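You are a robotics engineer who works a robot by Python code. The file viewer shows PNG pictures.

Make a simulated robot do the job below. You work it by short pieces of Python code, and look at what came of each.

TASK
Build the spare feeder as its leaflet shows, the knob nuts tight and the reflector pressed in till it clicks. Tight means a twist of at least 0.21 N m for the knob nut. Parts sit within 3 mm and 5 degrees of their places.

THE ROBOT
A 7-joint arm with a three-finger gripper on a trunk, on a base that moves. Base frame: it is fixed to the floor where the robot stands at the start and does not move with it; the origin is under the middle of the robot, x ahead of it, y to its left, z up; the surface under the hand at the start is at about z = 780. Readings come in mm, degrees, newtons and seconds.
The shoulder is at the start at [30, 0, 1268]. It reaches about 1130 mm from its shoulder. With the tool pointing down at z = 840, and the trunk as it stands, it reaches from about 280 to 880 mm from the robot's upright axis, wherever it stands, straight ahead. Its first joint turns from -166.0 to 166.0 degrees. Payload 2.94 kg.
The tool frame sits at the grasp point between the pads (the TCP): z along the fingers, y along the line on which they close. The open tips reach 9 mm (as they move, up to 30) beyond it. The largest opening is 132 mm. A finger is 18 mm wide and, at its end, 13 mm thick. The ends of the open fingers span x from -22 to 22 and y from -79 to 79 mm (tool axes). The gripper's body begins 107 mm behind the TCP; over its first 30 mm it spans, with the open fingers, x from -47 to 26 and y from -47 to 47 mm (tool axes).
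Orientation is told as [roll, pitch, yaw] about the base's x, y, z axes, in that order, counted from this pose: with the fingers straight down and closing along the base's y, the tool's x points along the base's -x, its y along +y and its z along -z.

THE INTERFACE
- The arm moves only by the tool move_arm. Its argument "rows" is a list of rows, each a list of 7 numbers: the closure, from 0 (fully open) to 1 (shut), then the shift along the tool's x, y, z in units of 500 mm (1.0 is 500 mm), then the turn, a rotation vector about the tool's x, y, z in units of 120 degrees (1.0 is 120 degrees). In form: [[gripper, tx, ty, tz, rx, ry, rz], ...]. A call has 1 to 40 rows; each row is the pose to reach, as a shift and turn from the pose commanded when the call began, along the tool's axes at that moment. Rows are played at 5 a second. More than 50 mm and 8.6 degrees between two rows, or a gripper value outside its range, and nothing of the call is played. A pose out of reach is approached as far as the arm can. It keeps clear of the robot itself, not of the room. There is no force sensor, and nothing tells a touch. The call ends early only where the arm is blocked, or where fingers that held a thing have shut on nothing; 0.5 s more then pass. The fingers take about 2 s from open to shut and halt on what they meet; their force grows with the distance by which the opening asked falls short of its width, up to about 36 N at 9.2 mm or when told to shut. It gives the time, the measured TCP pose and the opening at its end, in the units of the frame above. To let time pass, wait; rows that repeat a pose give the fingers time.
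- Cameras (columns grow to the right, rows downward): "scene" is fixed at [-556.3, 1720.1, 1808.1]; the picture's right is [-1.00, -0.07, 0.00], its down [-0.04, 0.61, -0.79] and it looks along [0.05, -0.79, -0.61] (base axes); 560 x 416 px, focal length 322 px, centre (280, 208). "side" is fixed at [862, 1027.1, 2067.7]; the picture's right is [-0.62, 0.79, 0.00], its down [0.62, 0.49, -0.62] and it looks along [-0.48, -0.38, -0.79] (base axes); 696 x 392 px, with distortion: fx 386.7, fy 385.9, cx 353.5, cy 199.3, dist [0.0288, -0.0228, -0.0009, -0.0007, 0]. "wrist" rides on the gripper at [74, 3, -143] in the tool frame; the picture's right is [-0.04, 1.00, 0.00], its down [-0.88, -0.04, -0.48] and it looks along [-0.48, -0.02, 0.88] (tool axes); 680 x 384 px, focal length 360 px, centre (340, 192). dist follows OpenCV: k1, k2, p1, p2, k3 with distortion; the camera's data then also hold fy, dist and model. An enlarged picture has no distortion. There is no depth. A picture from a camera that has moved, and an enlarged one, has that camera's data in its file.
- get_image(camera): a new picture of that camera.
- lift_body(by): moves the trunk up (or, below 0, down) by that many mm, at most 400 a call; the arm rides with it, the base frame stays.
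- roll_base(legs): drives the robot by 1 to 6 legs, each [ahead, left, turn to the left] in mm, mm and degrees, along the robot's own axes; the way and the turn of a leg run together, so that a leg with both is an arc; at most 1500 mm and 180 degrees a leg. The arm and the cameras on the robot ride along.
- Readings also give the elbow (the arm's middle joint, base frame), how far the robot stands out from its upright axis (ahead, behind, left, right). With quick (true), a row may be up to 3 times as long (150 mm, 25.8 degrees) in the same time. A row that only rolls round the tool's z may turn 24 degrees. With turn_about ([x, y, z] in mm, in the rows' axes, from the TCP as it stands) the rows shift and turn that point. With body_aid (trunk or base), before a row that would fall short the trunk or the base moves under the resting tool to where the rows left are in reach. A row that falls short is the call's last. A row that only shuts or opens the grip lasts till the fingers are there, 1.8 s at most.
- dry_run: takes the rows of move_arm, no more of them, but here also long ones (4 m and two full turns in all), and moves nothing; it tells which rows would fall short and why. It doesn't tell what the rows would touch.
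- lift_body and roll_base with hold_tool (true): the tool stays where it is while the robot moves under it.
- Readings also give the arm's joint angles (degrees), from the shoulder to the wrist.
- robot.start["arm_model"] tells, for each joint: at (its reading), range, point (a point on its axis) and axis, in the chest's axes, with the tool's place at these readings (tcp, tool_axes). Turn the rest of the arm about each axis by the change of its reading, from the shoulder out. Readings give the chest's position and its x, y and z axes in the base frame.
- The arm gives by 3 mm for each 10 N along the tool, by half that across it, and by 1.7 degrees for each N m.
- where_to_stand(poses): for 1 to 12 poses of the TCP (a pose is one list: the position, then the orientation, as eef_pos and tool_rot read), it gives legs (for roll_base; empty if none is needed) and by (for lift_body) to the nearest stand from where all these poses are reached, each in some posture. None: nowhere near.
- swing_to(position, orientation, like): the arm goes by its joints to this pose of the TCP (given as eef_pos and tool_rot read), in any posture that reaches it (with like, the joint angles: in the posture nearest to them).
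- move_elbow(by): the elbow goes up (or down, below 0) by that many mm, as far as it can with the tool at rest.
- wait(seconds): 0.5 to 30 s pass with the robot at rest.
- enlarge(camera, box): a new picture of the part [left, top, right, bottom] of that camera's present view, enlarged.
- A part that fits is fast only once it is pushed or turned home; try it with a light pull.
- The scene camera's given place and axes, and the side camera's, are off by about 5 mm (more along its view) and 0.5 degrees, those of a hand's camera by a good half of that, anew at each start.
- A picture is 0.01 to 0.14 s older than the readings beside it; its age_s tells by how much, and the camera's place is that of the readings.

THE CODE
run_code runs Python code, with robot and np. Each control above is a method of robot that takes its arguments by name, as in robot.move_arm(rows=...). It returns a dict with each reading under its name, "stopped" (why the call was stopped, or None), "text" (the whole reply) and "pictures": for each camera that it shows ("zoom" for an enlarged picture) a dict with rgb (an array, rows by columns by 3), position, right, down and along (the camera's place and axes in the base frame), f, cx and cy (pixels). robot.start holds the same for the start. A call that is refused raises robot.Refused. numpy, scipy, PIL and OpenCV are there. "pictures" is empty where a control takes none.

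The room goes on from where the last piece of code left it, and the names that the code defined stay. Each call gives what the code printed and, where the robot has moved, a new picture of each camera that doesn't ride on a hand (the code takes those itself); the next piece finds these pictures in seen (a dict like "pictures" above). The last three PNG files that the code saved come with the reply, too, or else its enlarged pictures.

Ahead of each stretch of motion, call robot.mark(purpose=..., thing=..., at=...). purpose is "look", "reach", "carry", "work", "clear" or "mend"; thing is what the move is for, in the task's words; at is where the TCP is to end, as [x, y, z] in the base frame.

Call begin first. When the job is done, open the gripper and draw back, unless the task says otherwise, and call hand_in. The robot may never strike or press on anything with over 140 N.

Request:
begin()

```text
The code runs in /workdir/runs/start0.
clock: 0.0
eef_pos: [488.4, -220.8, 1047.2]
tool_rot: [0.1, 0.1, 0.0]
width: 132.0
joint angles: [25.8, 10.6, 32.1, 100.3, 0.1, 36.8, -25.9]
elbow: [230.8, -96.4, 1623.8]
trunk travel left (down, up): [-332.0, 208.0]
robot x, y, heading: [-0.9, 1.7, 0.2]
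stands out: [555.0, 270.0, 271.0, 309.0]
chest position: [4.9, -0.4, 1266.3]
chest axes: [[1.0, 0.0, -0.004], [0.0, 1.0, 0.0007], [0.004, -0.0007, 1.0]]
at 0 s; pictures: scene, side
```

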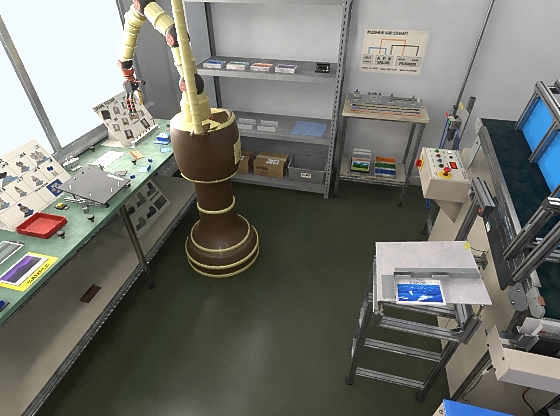

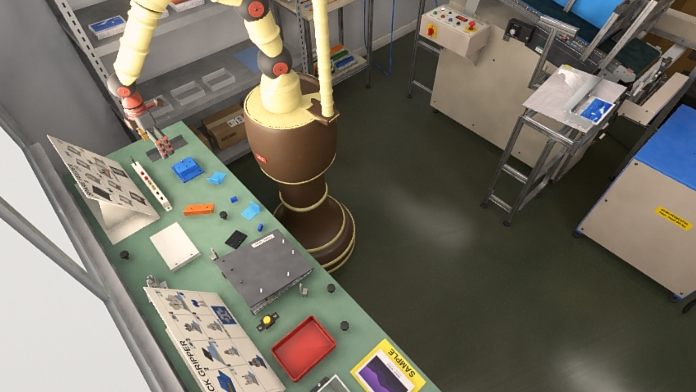

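```python
from PIL import Image
def save(p,name,s=1):
    im=Image.fromarray(np.asarray(p['rgb']).astype('uint8'))
    if s!=1: im=im.resize((int(im.width*s),int(im.height*s)),Image.LANCZOS)
    im.save(name)
print(robot.start.keys())
print(robot.start['arm_model'])
r=robot.get_image(camera='wrist'); print(r['text']); w0=r['pictures']['wrist']; save(w0,'w0.png',2)
r=robot.enlarge(camera='side',box=[110,130,290,280]); z=r['pictures']['zoom']; save(z,'a.png'); print(z['rgb'].shape, {k:v for k,v in z.items() if k!='rgb'})
r=robot.enlarge(camera='side',box=[190,210,370,360]); z=r['pictures']['zoom']; save(z,'b.png')
```

```text
dict_keys(['stopped', 'text', 'clock', 'eef_pos', 'tool_rot', 'width', 'joint angles', 'elbow', 'trunk travel left (down, up)', 'robot x, y, heading', 'stands out', 'chest position', 'chest axes', 'pictures', 'arm_model'])
{'at': [25.79, 10.64, 32.11, 100.29, 0.11, 36.82, -25.88], 'range': [[-164.0, 164.0], [-84.0, 118.0], [-26.0, 95.0], [2.0, 147.0], [-164.0, 164.0], [-115.0, 115.0], [-172.0, 172.0]], 'point': [[25.7, 0.8, -176.8], [25.0, 0.9, 1.2], [61.3, -16.9, 221.1], [224.9, -96.1, 357.8], [326.6, -145.2, 277.7], [479.5, -218.8, 54.0], [480.0, -218.8, -16.0]], 'axis': [[0.004, -0.0007, -1.0], [0.4351, 0.9004, 0.0011], [0.4351, 0.9004, 0.0011], [0.4351, 0.9004, 0.0011], [0.5446, -0.2622, -0.7967], [0.4364, 0.8997, 0.0022], [0.0067, -0.0008, -1.0]], 'slides': [False, False, False, False, False, False, False], 'tcp': [481.3, -219.0, -214.0], 'tool_axes': [[-1.0, 0.0, -0.0067], [0.0, 1.0, -0.0008], [0.0067, -0.0008, -1.0]]}
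taken
(390, 696, 3) {'position': array([ 862. , 1027.1, 2067.7]), 'right': array([-0.619 ,  0.7854,  0.    ]), 'down': array([ 0.618 ,  0.487 , -0.6172]), 'along': array([-0.4848, -0.382 , -0.7868]), 'f': 1004.4, 'cx': 743.5, 'cy': 179.7, 'age_s': 0.088}
at 0 s; pictures: w0.png, a.png, b.png
```

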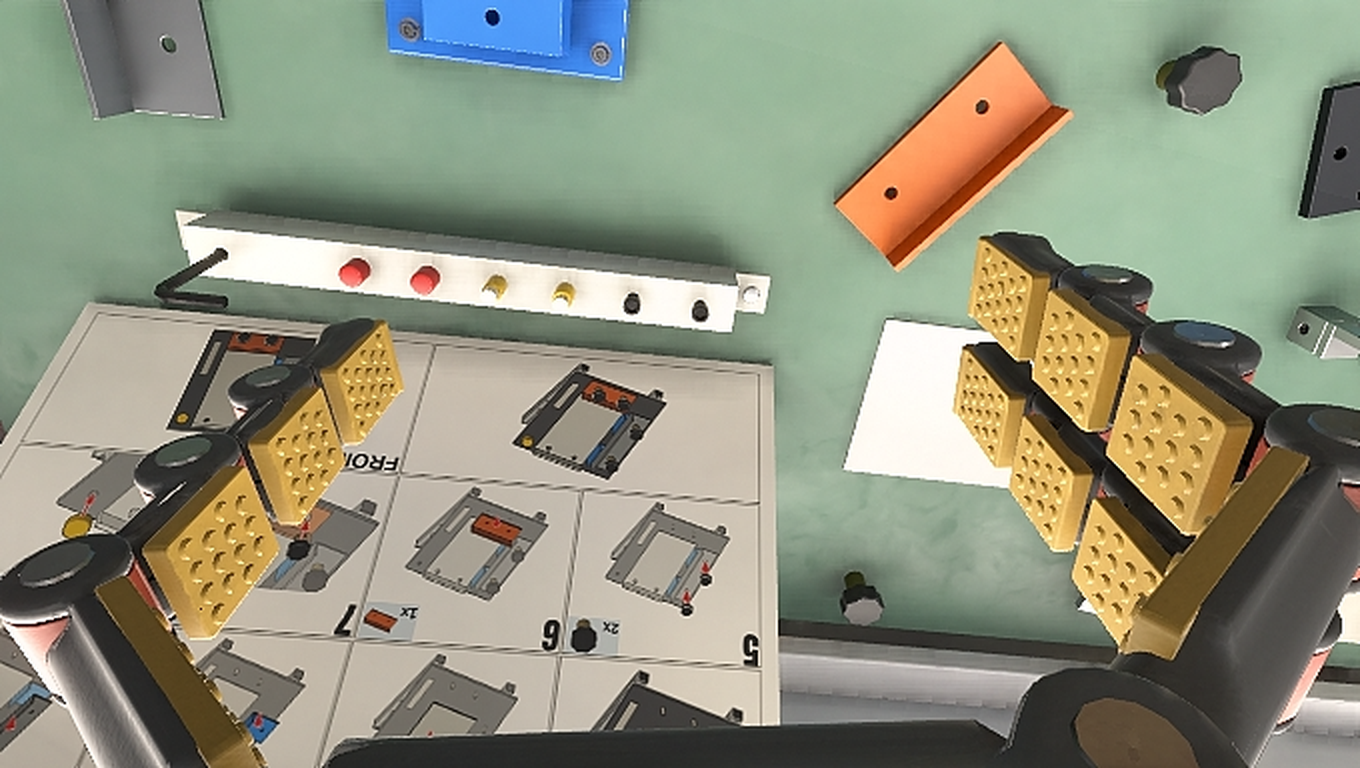

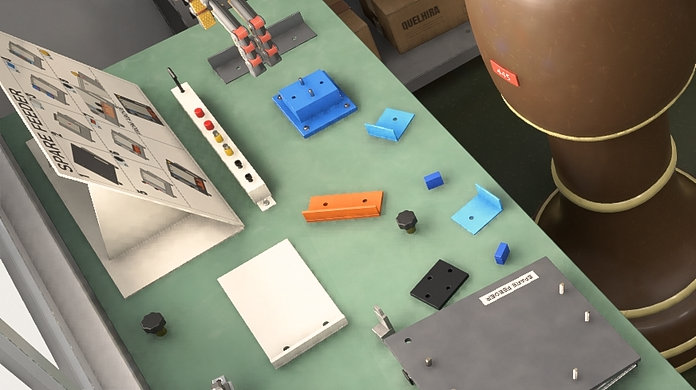

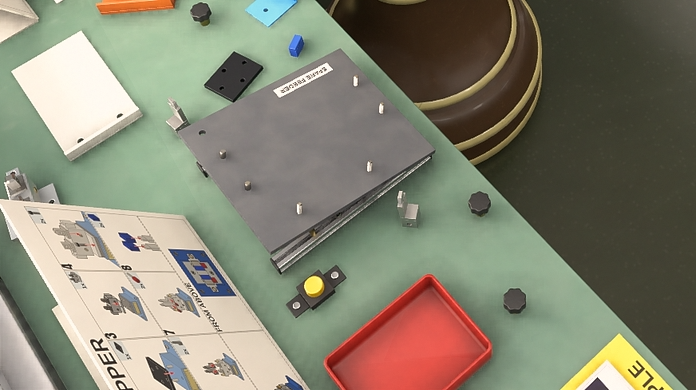

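```python
def zoom(cam,box,name,s=1,rot=0):
    r=robot.enlarge(camera=cam,box=box); z=r['pictures']['zoom']
    im=Image.fromarray(np.asarray(z['rgb']).astype('uint8'))
    if s!=1: im=im.resize((int(im.width*s),int(im.height*s)),Image.LANCZOS)
    if rot: im=im.rotate(rot,expand=True)
    im.save(name); return z
z1=zoom('scene',[85,85,175,152],'a.png',2)
z2=zoom('side',[40,125,170,230],'b.png',2)
z3=zoom('wrist',[0,140,400,384],'c.png',2,180)
```

```text
at 0 s; pictures: a.png, b.png, c.png
```

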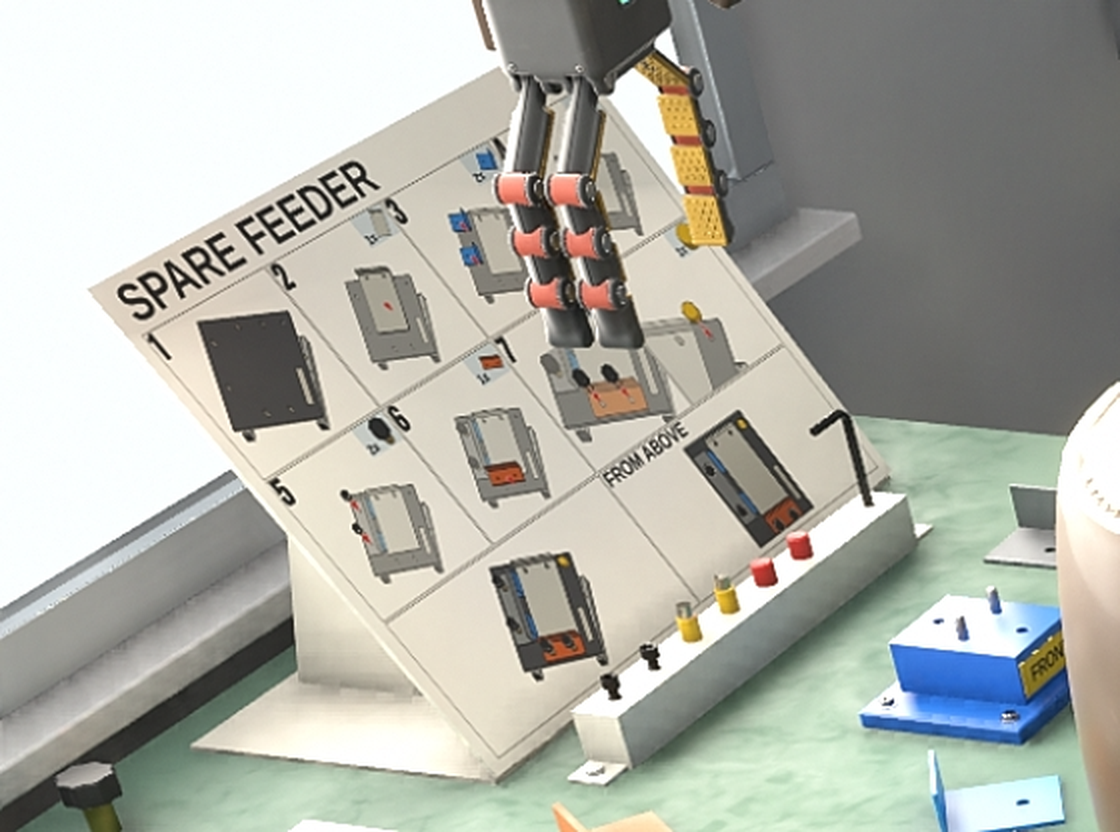

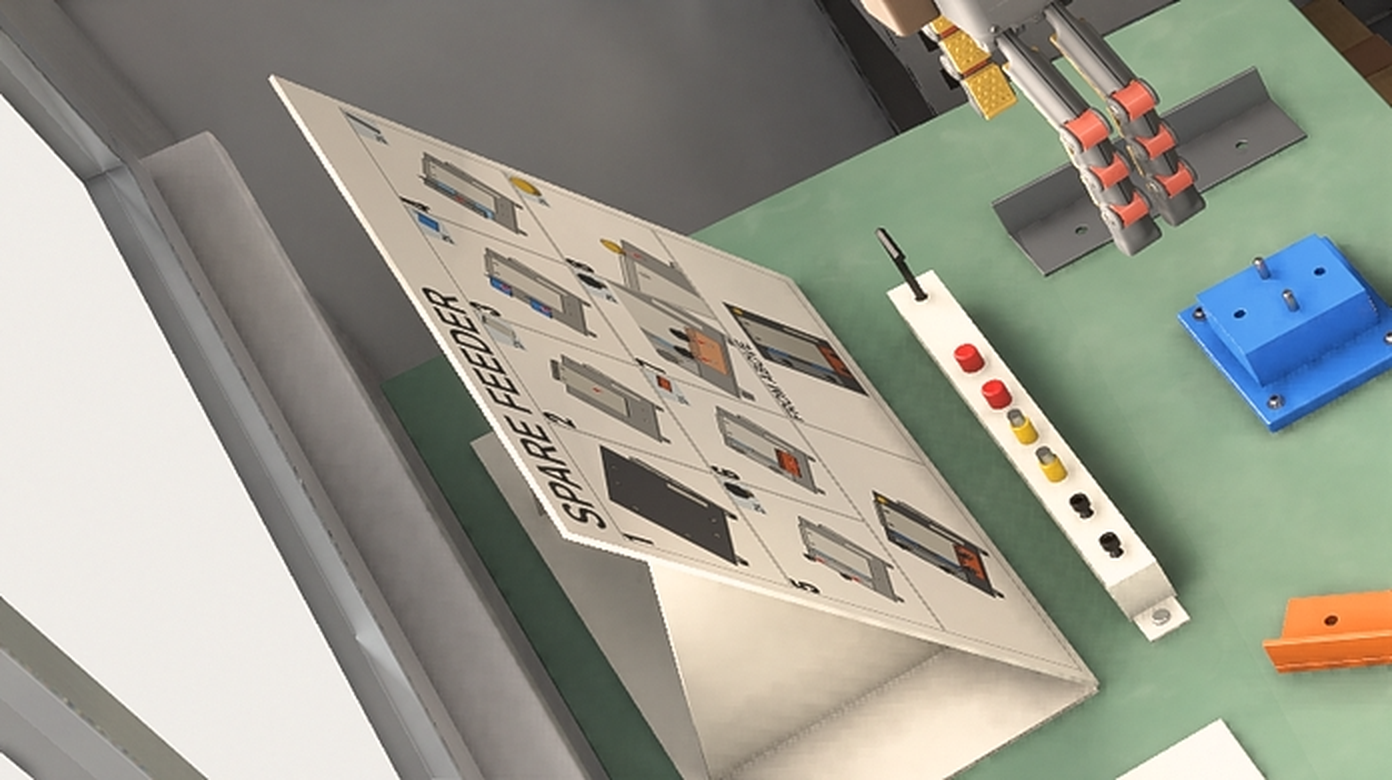

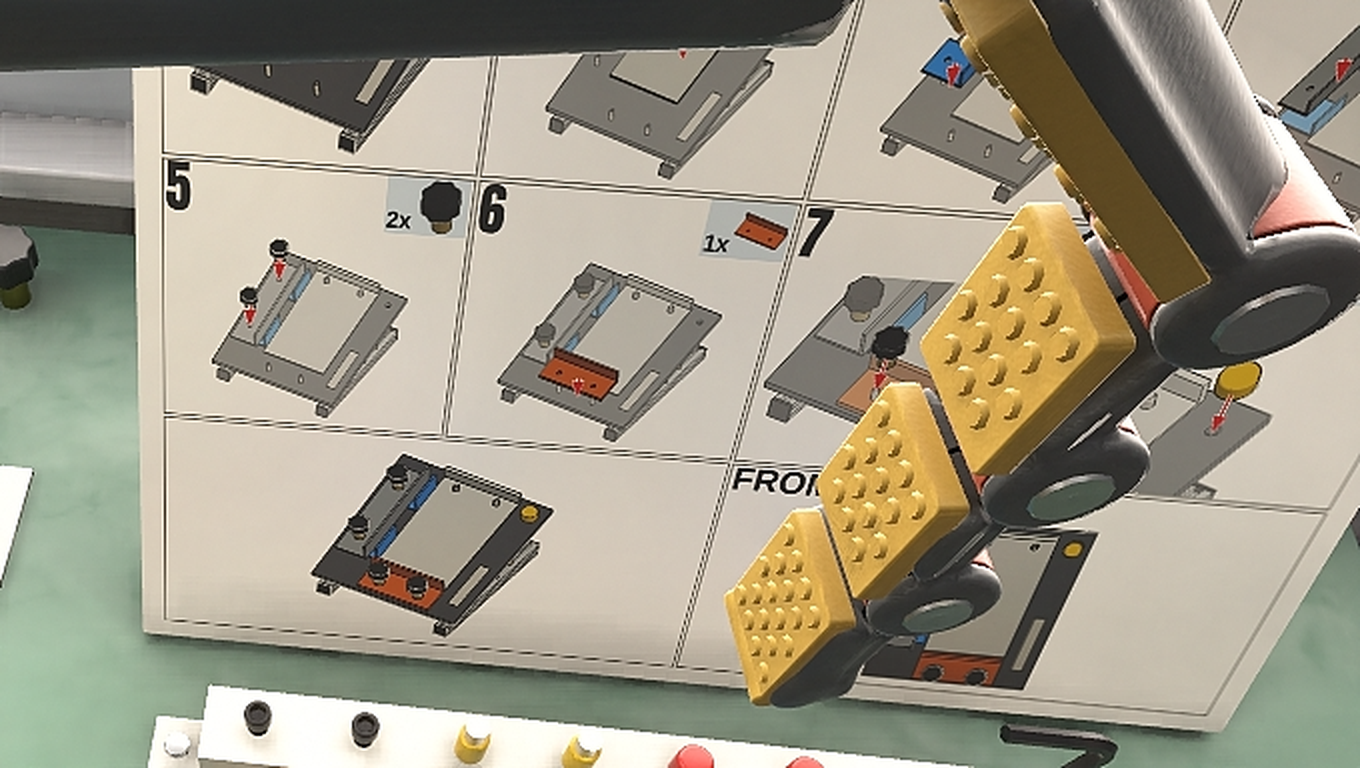

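```python
z3=zoom('wrist',[235,175,355,245],'a.png',2,180)
z3=zoom('wrist',[175,235,385,340],'b.png',2,180)
z3=zoom('wrist',[0,155,200,300],'c.png',2,180)
```

```text
at 0 s; pictures: a.png, b.png, c.png
```

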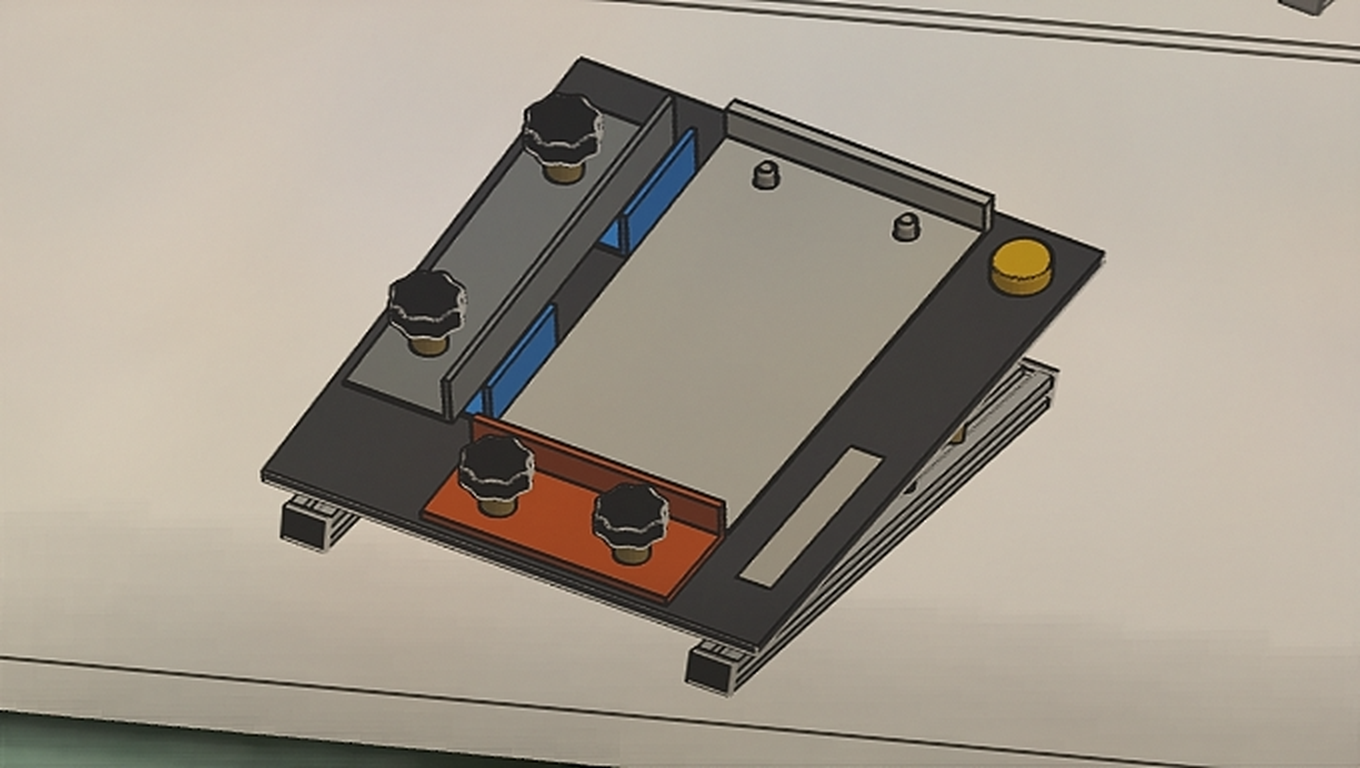

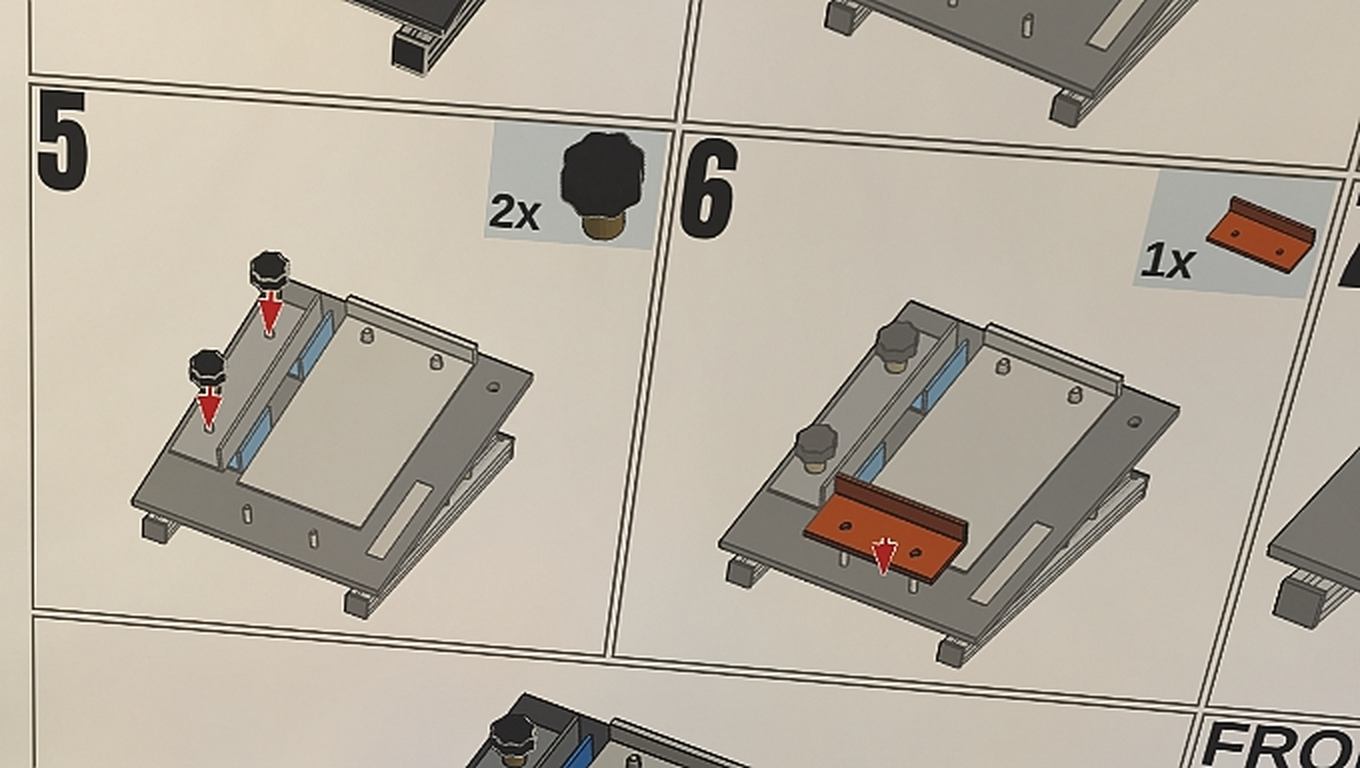

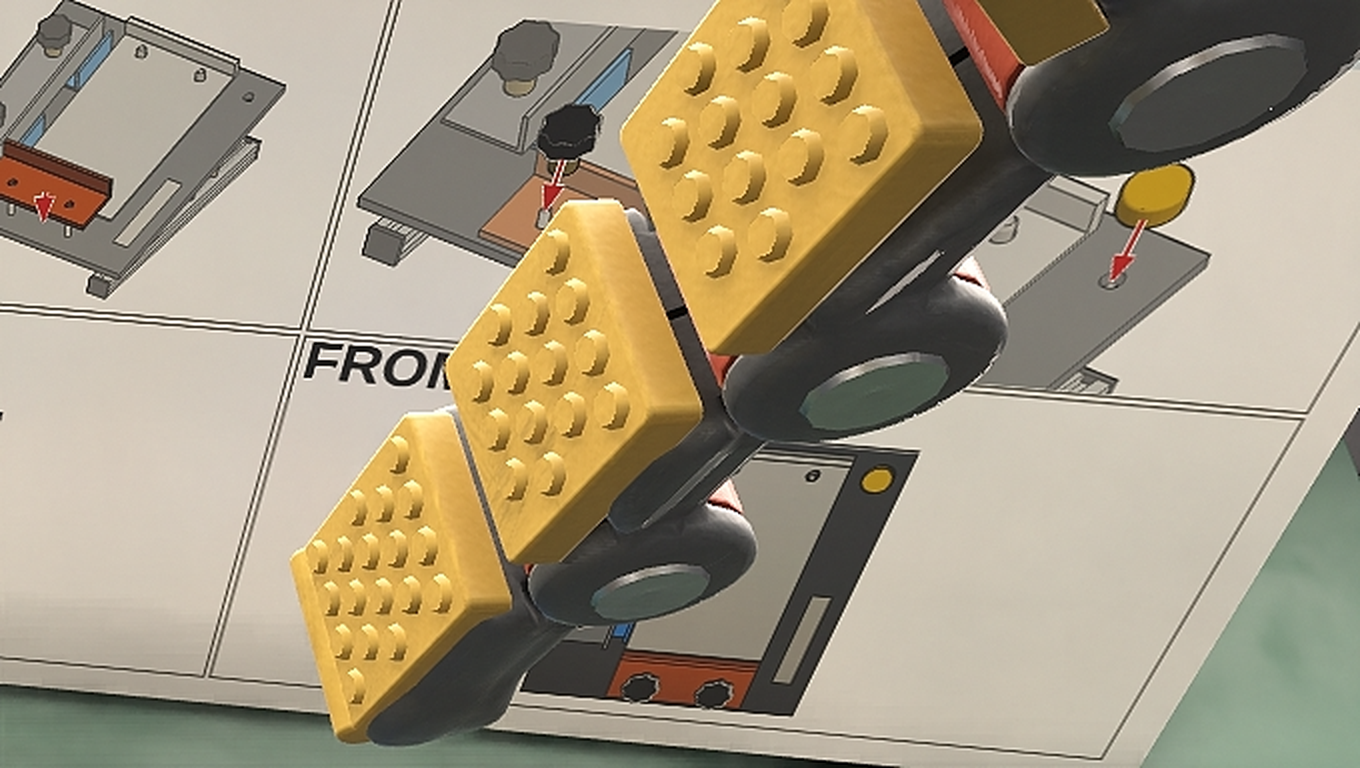

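```python
import cv2
z1=zoom('scene',[100,90,150,128],'a.png',2)
z2=zoom('side',[55,128,155,215],'b.png',2)
print(z2['rgb'].shape, z2['f'])
z3=zoom('wrist',[0,290,170,384],'c.png',2,180)
```

```text
(390, 696, 3) 1740.9
at 0 s; pictures: a.png, b.png, c.png
```

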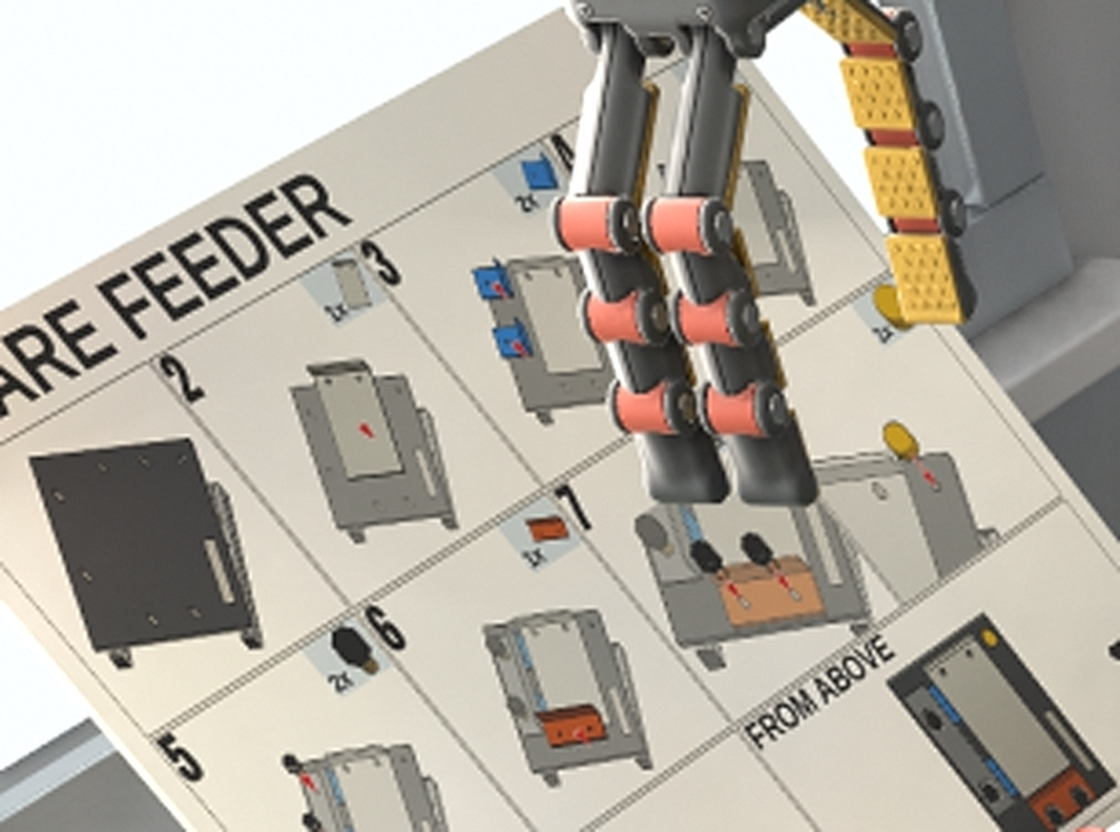

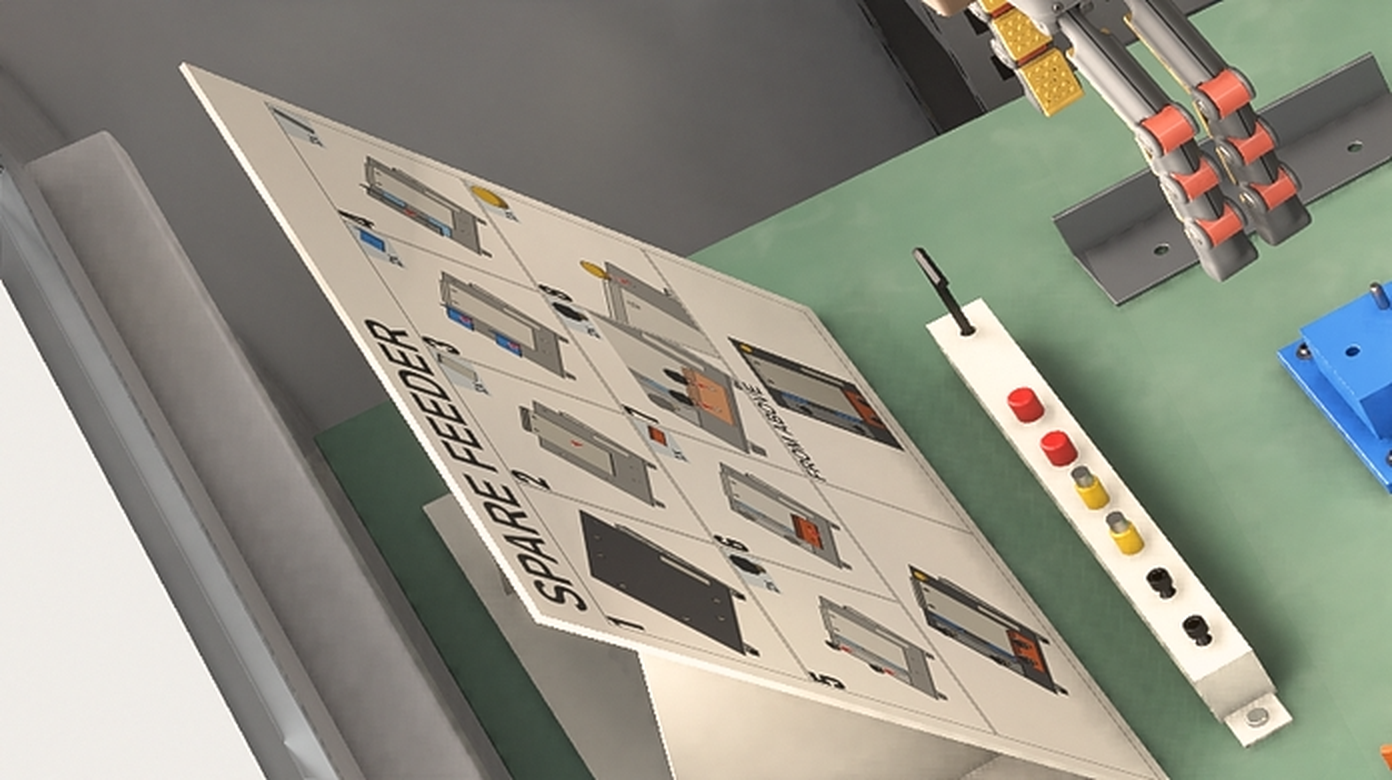

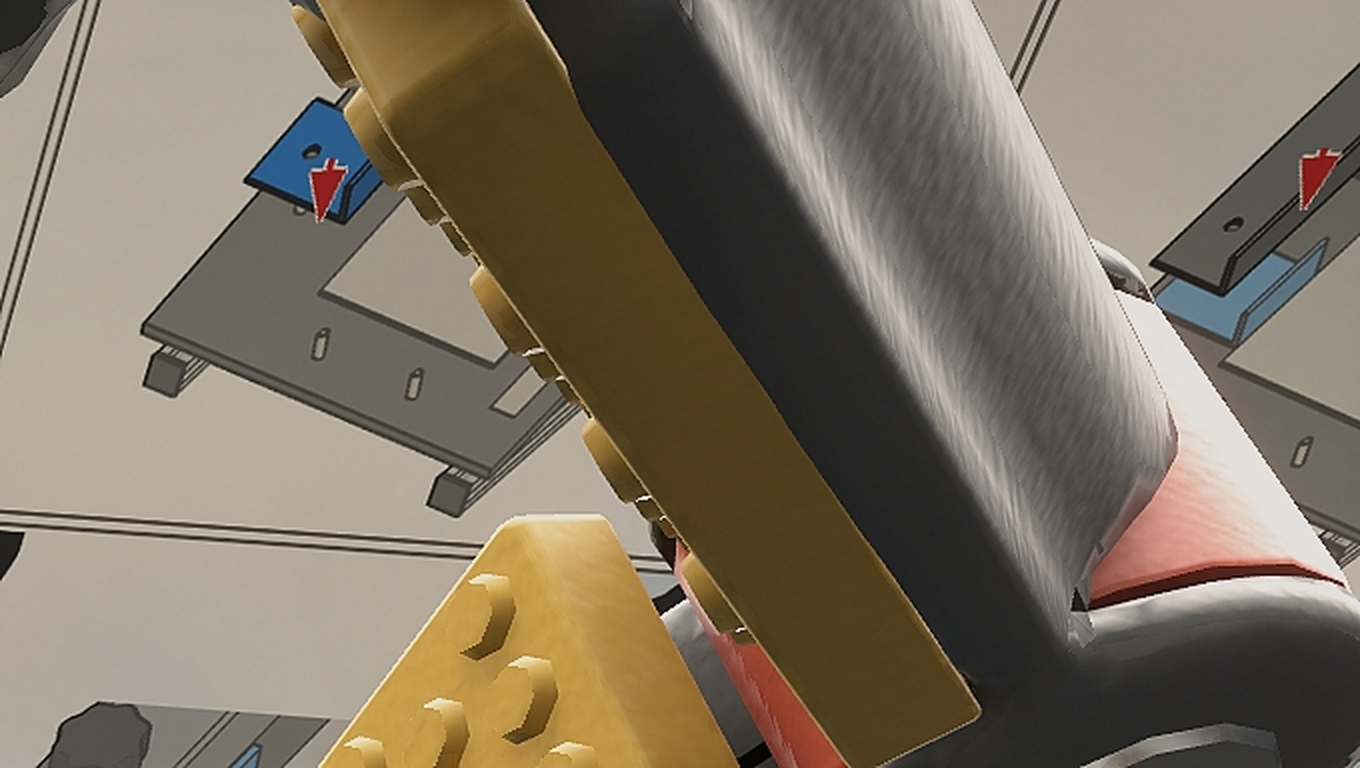

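```python
P={}
def zc(cam,cx,cy,key,mag=6,s=2):
    W,H={'side':(696,392),'scene':(560,416),'wrist':(680,384)}[cam]
    w=W/mag;h=H/mag
    l=min(max(cx-w/2,0),W-w); t=min(max(cy-h/2,0),H-h)
    z=zoom(cam,[int(round(l)),int(round(t)),int(round(l+w)),int(round(t+h))],key+'.png',s)
    P[key]=z; return z
zc('side',265,272,'sb',4)
zc('scene',95,187,'cb',6)
zc('scene',135,160,'cp',6)
for k in P: print(k,P[k]['f'],P[k]['cx'],P[k]['cy'],P[k]['rgb'].shape)
```

```text
sb 1536.7 697.6 -94.4 (390, 696, 3)
cb 1912.7 1379.4 332.8 (416, 560, 3)
cp 1912.7 1141.7 493.3 (416, 560, 3)
at 0 s; pictures: sb.png, cb.png, cp.png
```

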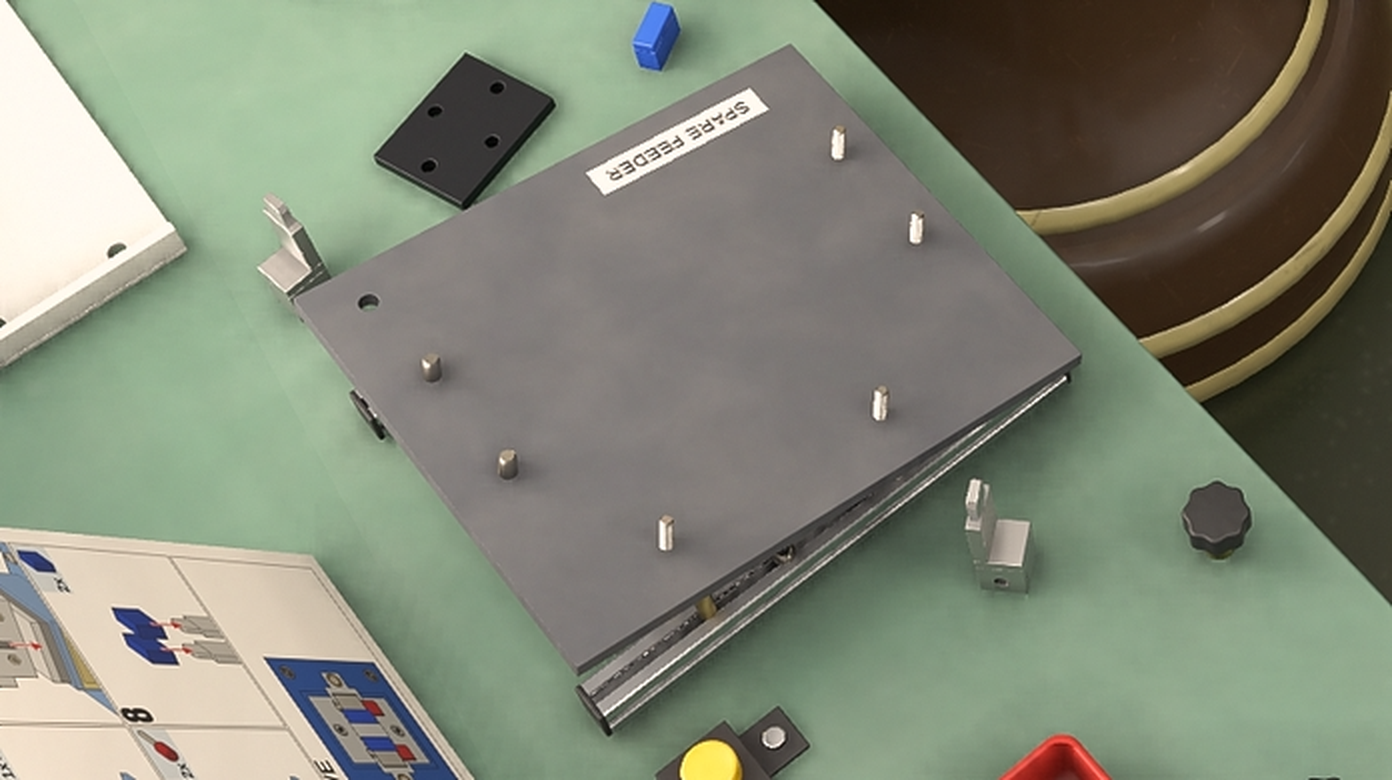

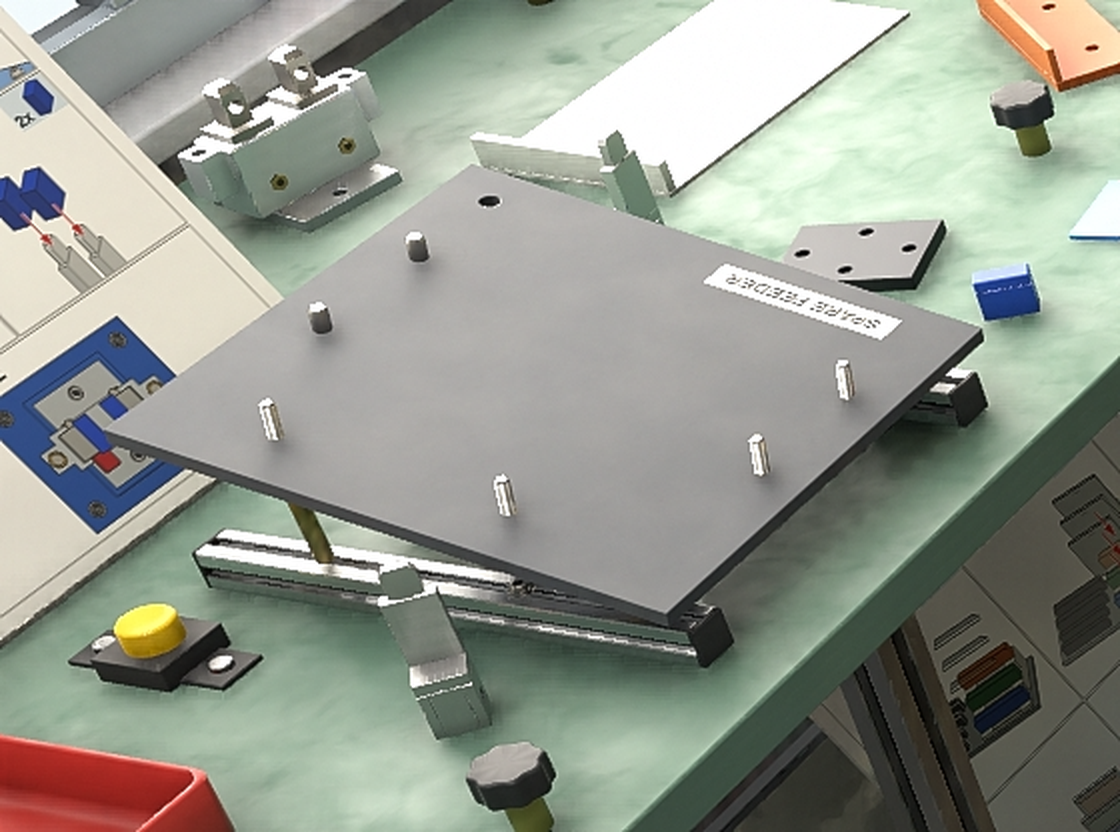

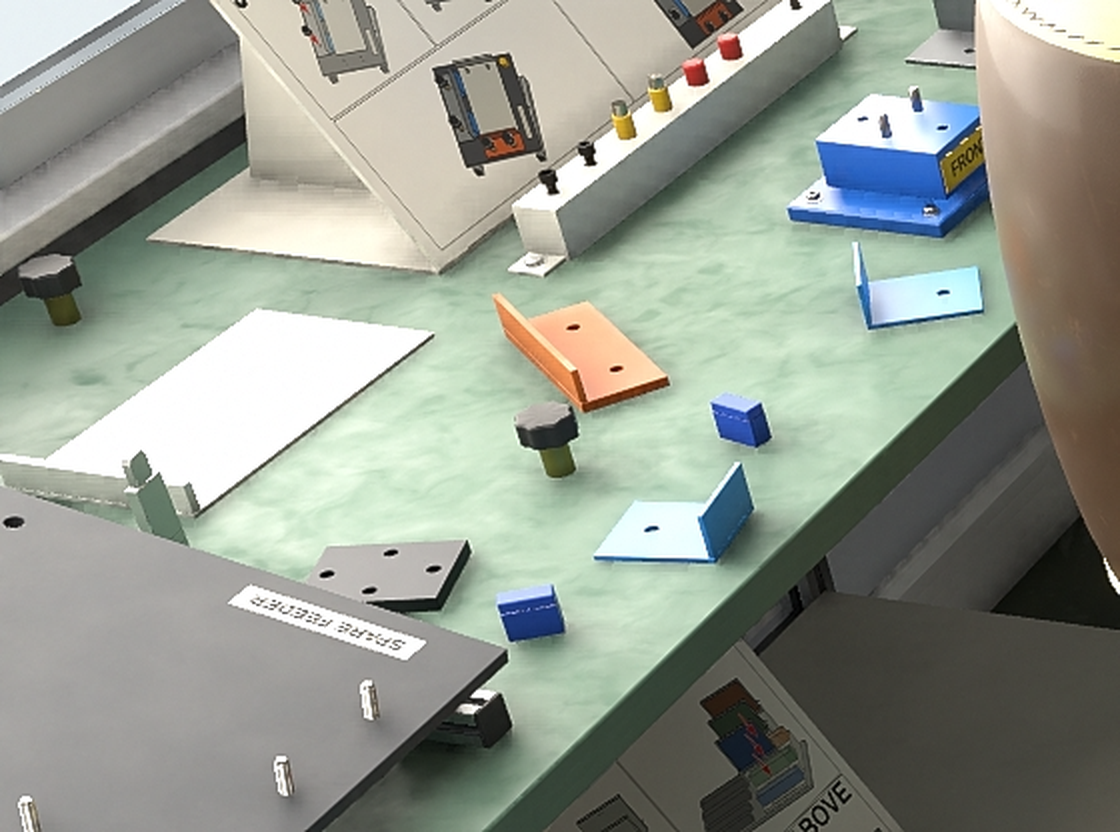

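```python
def ray(p,u,v,s=2):
    d=np.array(p['along'])+np.array(p['right'])*(u/s-p['cx'])/p['f']+np.array(p['down'])*(v/s-p['cy'])/p['f']
    return np.array(p['position'],float), d/np.linalg.norm(d)
def tri(*obs):
    A=np.zeros((3,3));b=np.zeros(3);R=[]
    for k,u,v in obs:
        o,d=ray(P[k],u,v); M=np.eye(3)-np.outer(d,d); A+=M;b+=M@o;R.append((o,M))
    x=np.linalg.solve(A,b)
    return x,[round(float(np.linalg.norm(M@(x-o))),1) for o,M in R]
def onz(k,u,v,z):
    o,d=ray(P[k],u,v); return o+d*(z-o[2])/d[2]
def onplane(k,u,v,p0,n):
    o,d=ray(P[k],u,v); return o+d*((p0-o)@n)/(d@n)
def proj(k,X,s=2):
    p=P[k]; d=np.asarray(X,float)-p['position']
    zz=d@p['along']
    return np.stack([(p['cx']+p['f']*(d@p['right'])/zz)*s,(p['cy']+p['f']*(d@p['down'])/zz)*s],-1)
np.set_printoptions(precision=2,suppress=True)
P['w0']=w0
pts={'cA':((792,44),(982,328)),'cB':((1081,356),(667,614)),'cC':((579,668),(104,430)),'cD':((294,299),(473,165)),
'hole':((368,302),(489,201)),'pin1':((431,358),(415,235)),'pin2':((508,454),(318,306)),
's1':((667,519),(267,401)),'s2':((881,390),(502,477)),'s3':((918,213),(757,437)),'s4':((840,129),(843,362)),'refl':((711,762),(148,621)),'k3':((1217,510),(510,765))}
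for k,(a,b) in pts.items(): print(k,*tri(('sb',*a),('cb',*b)))
zc('side',175,160,'s1',6)
zc('side',222,200,'s2',6)
zc('side',165,250,'s3',6)
```

```text
cA [381.87 270.22 825.37] [12.5, 12.5]
cB [421.26 493.71 824.15] [12.4, 12.4]
cC [672.03 451.92 879.58] [11.9, 11.9]
cD [633.49 226.37 878.5 ] [12.2, 12.2]
hole [613.65 250.73 874.38] [11.9, 11.9]
pin1 [617.03 300.6  885.99] [12.1, 12.1]
pin2 [627.21 361.32 886.23] [11.8, 11.8]
s1 [606.27 435.69 886.37] [11.9, 11.9]
s2 [501.31 452.87 863.07] [12.1, 12.1]
s3 [421.31 396.29 848.38] [12.2, 12.2]
s4 [410.79 335.92 848.37] [12.4, 12.4]
refl [655.65 494.2  810.75] [11.3, 11.3]
k3 [439.52 589.65 819.53] [11.9, 11.9]
at 0 s; pictures: s1.png, s2.png, s3.png
```

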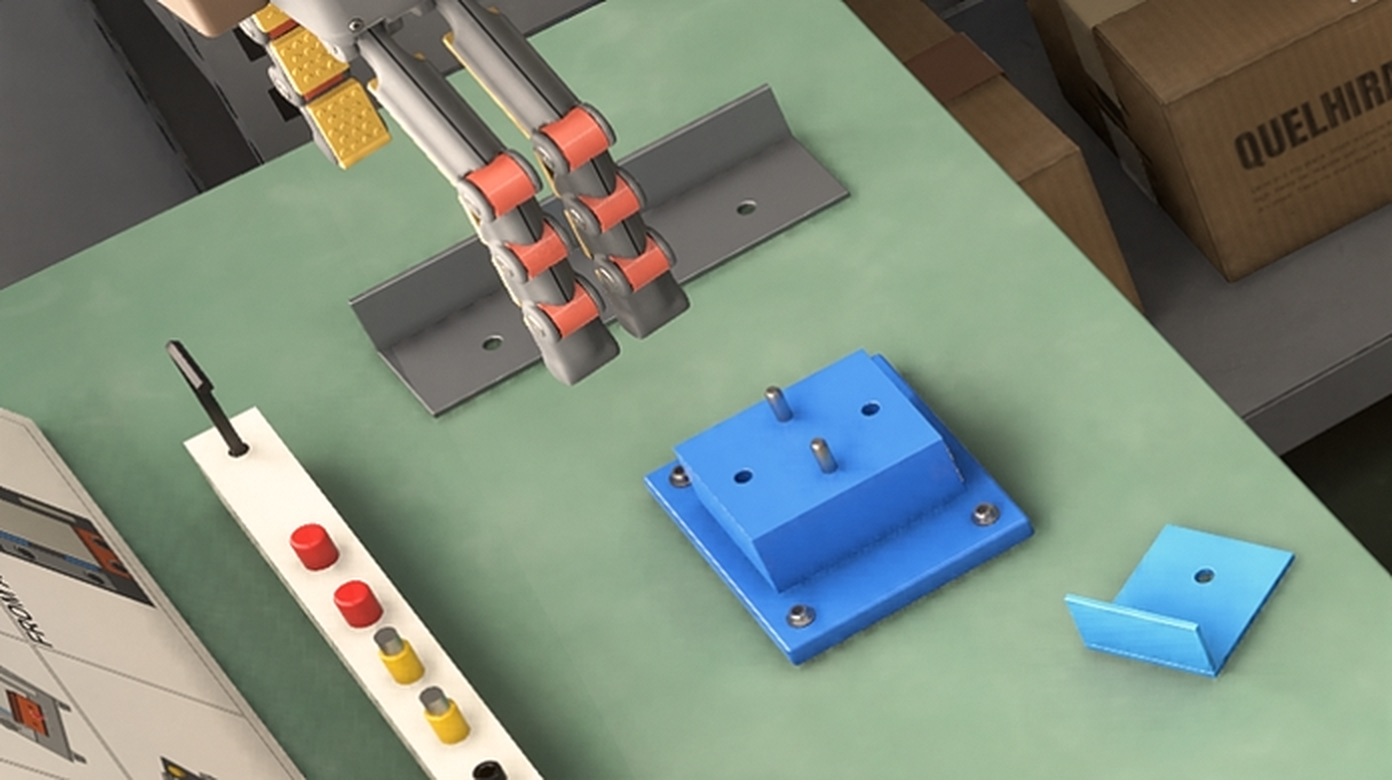

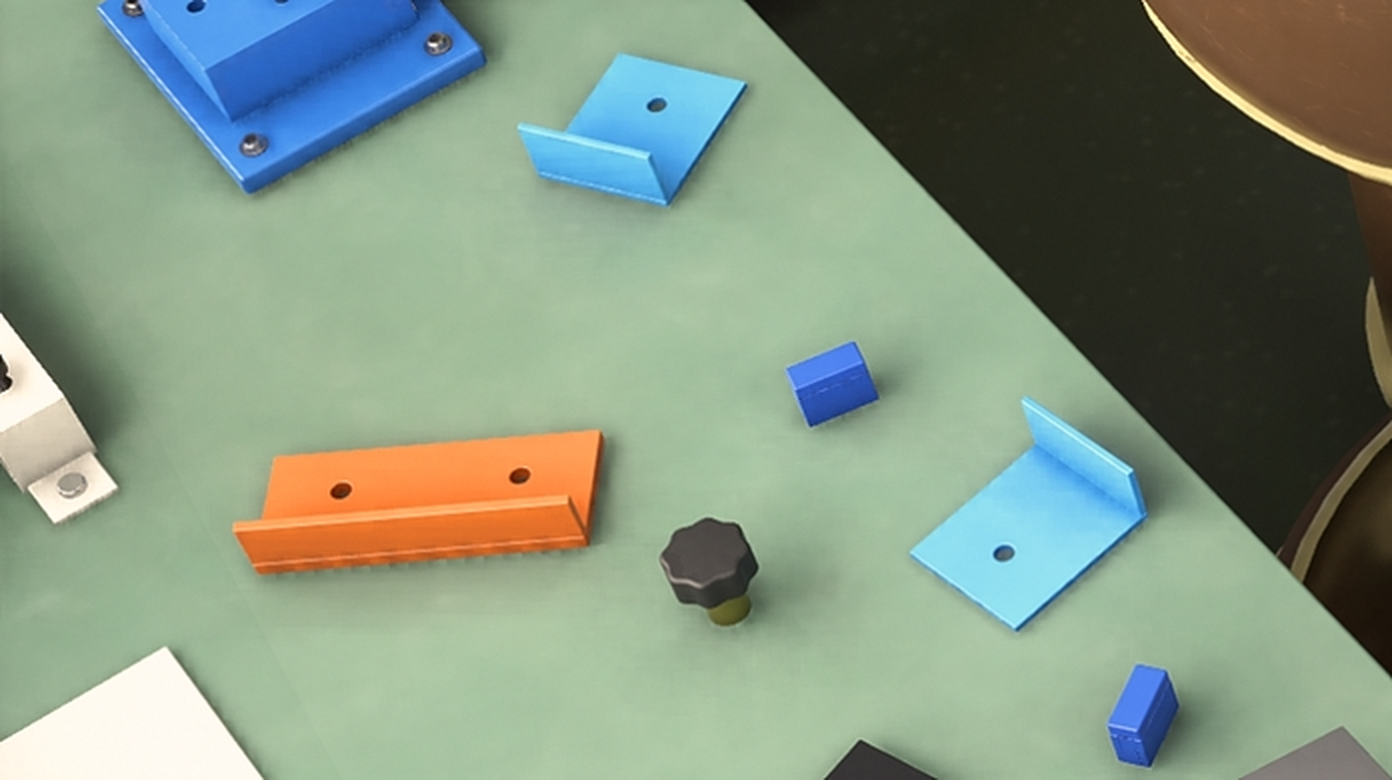

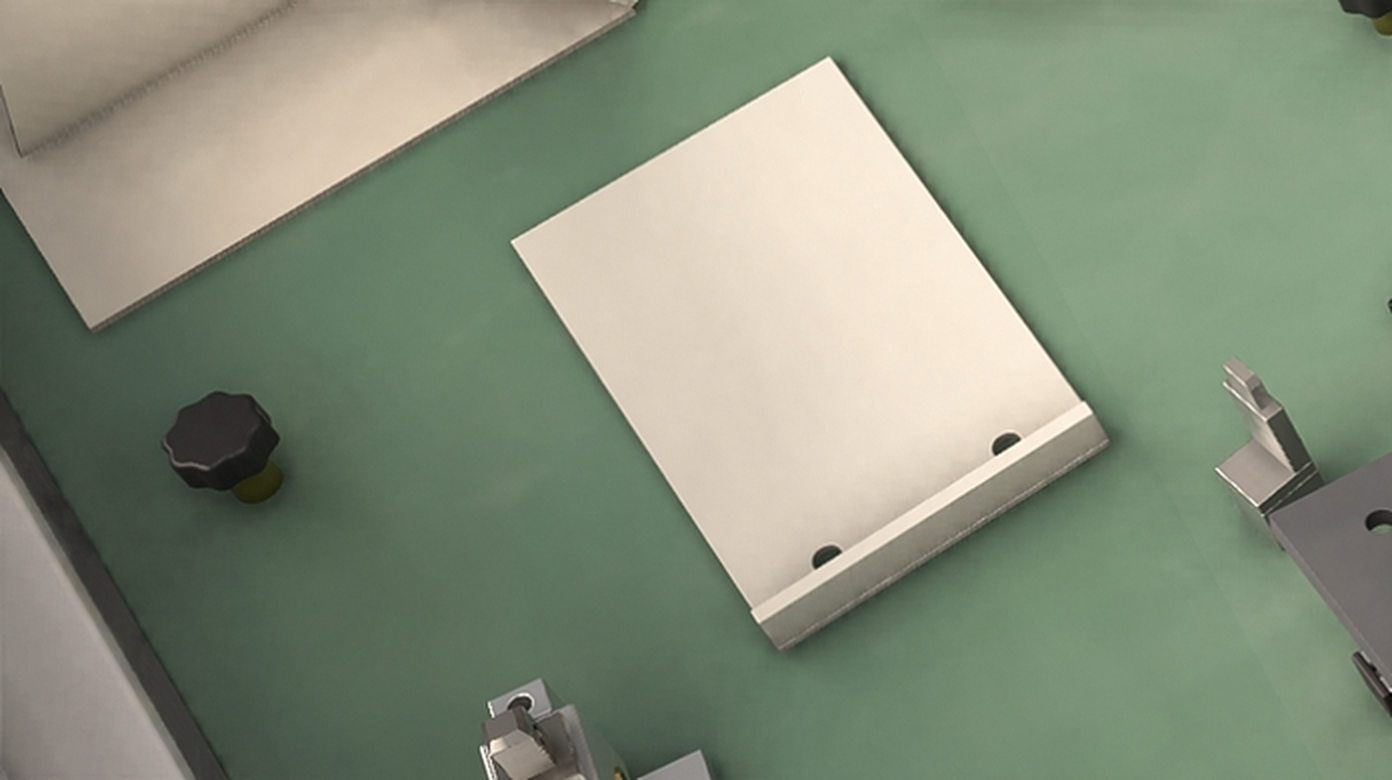

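```python
zc('side',305,310,'s4',6)
zc('scene',70,215,'c4',6)
zc('scene',150,140,'c5',6)
```

```text
at 0 s; pictures: s4.png, c4.png, c5.png
```

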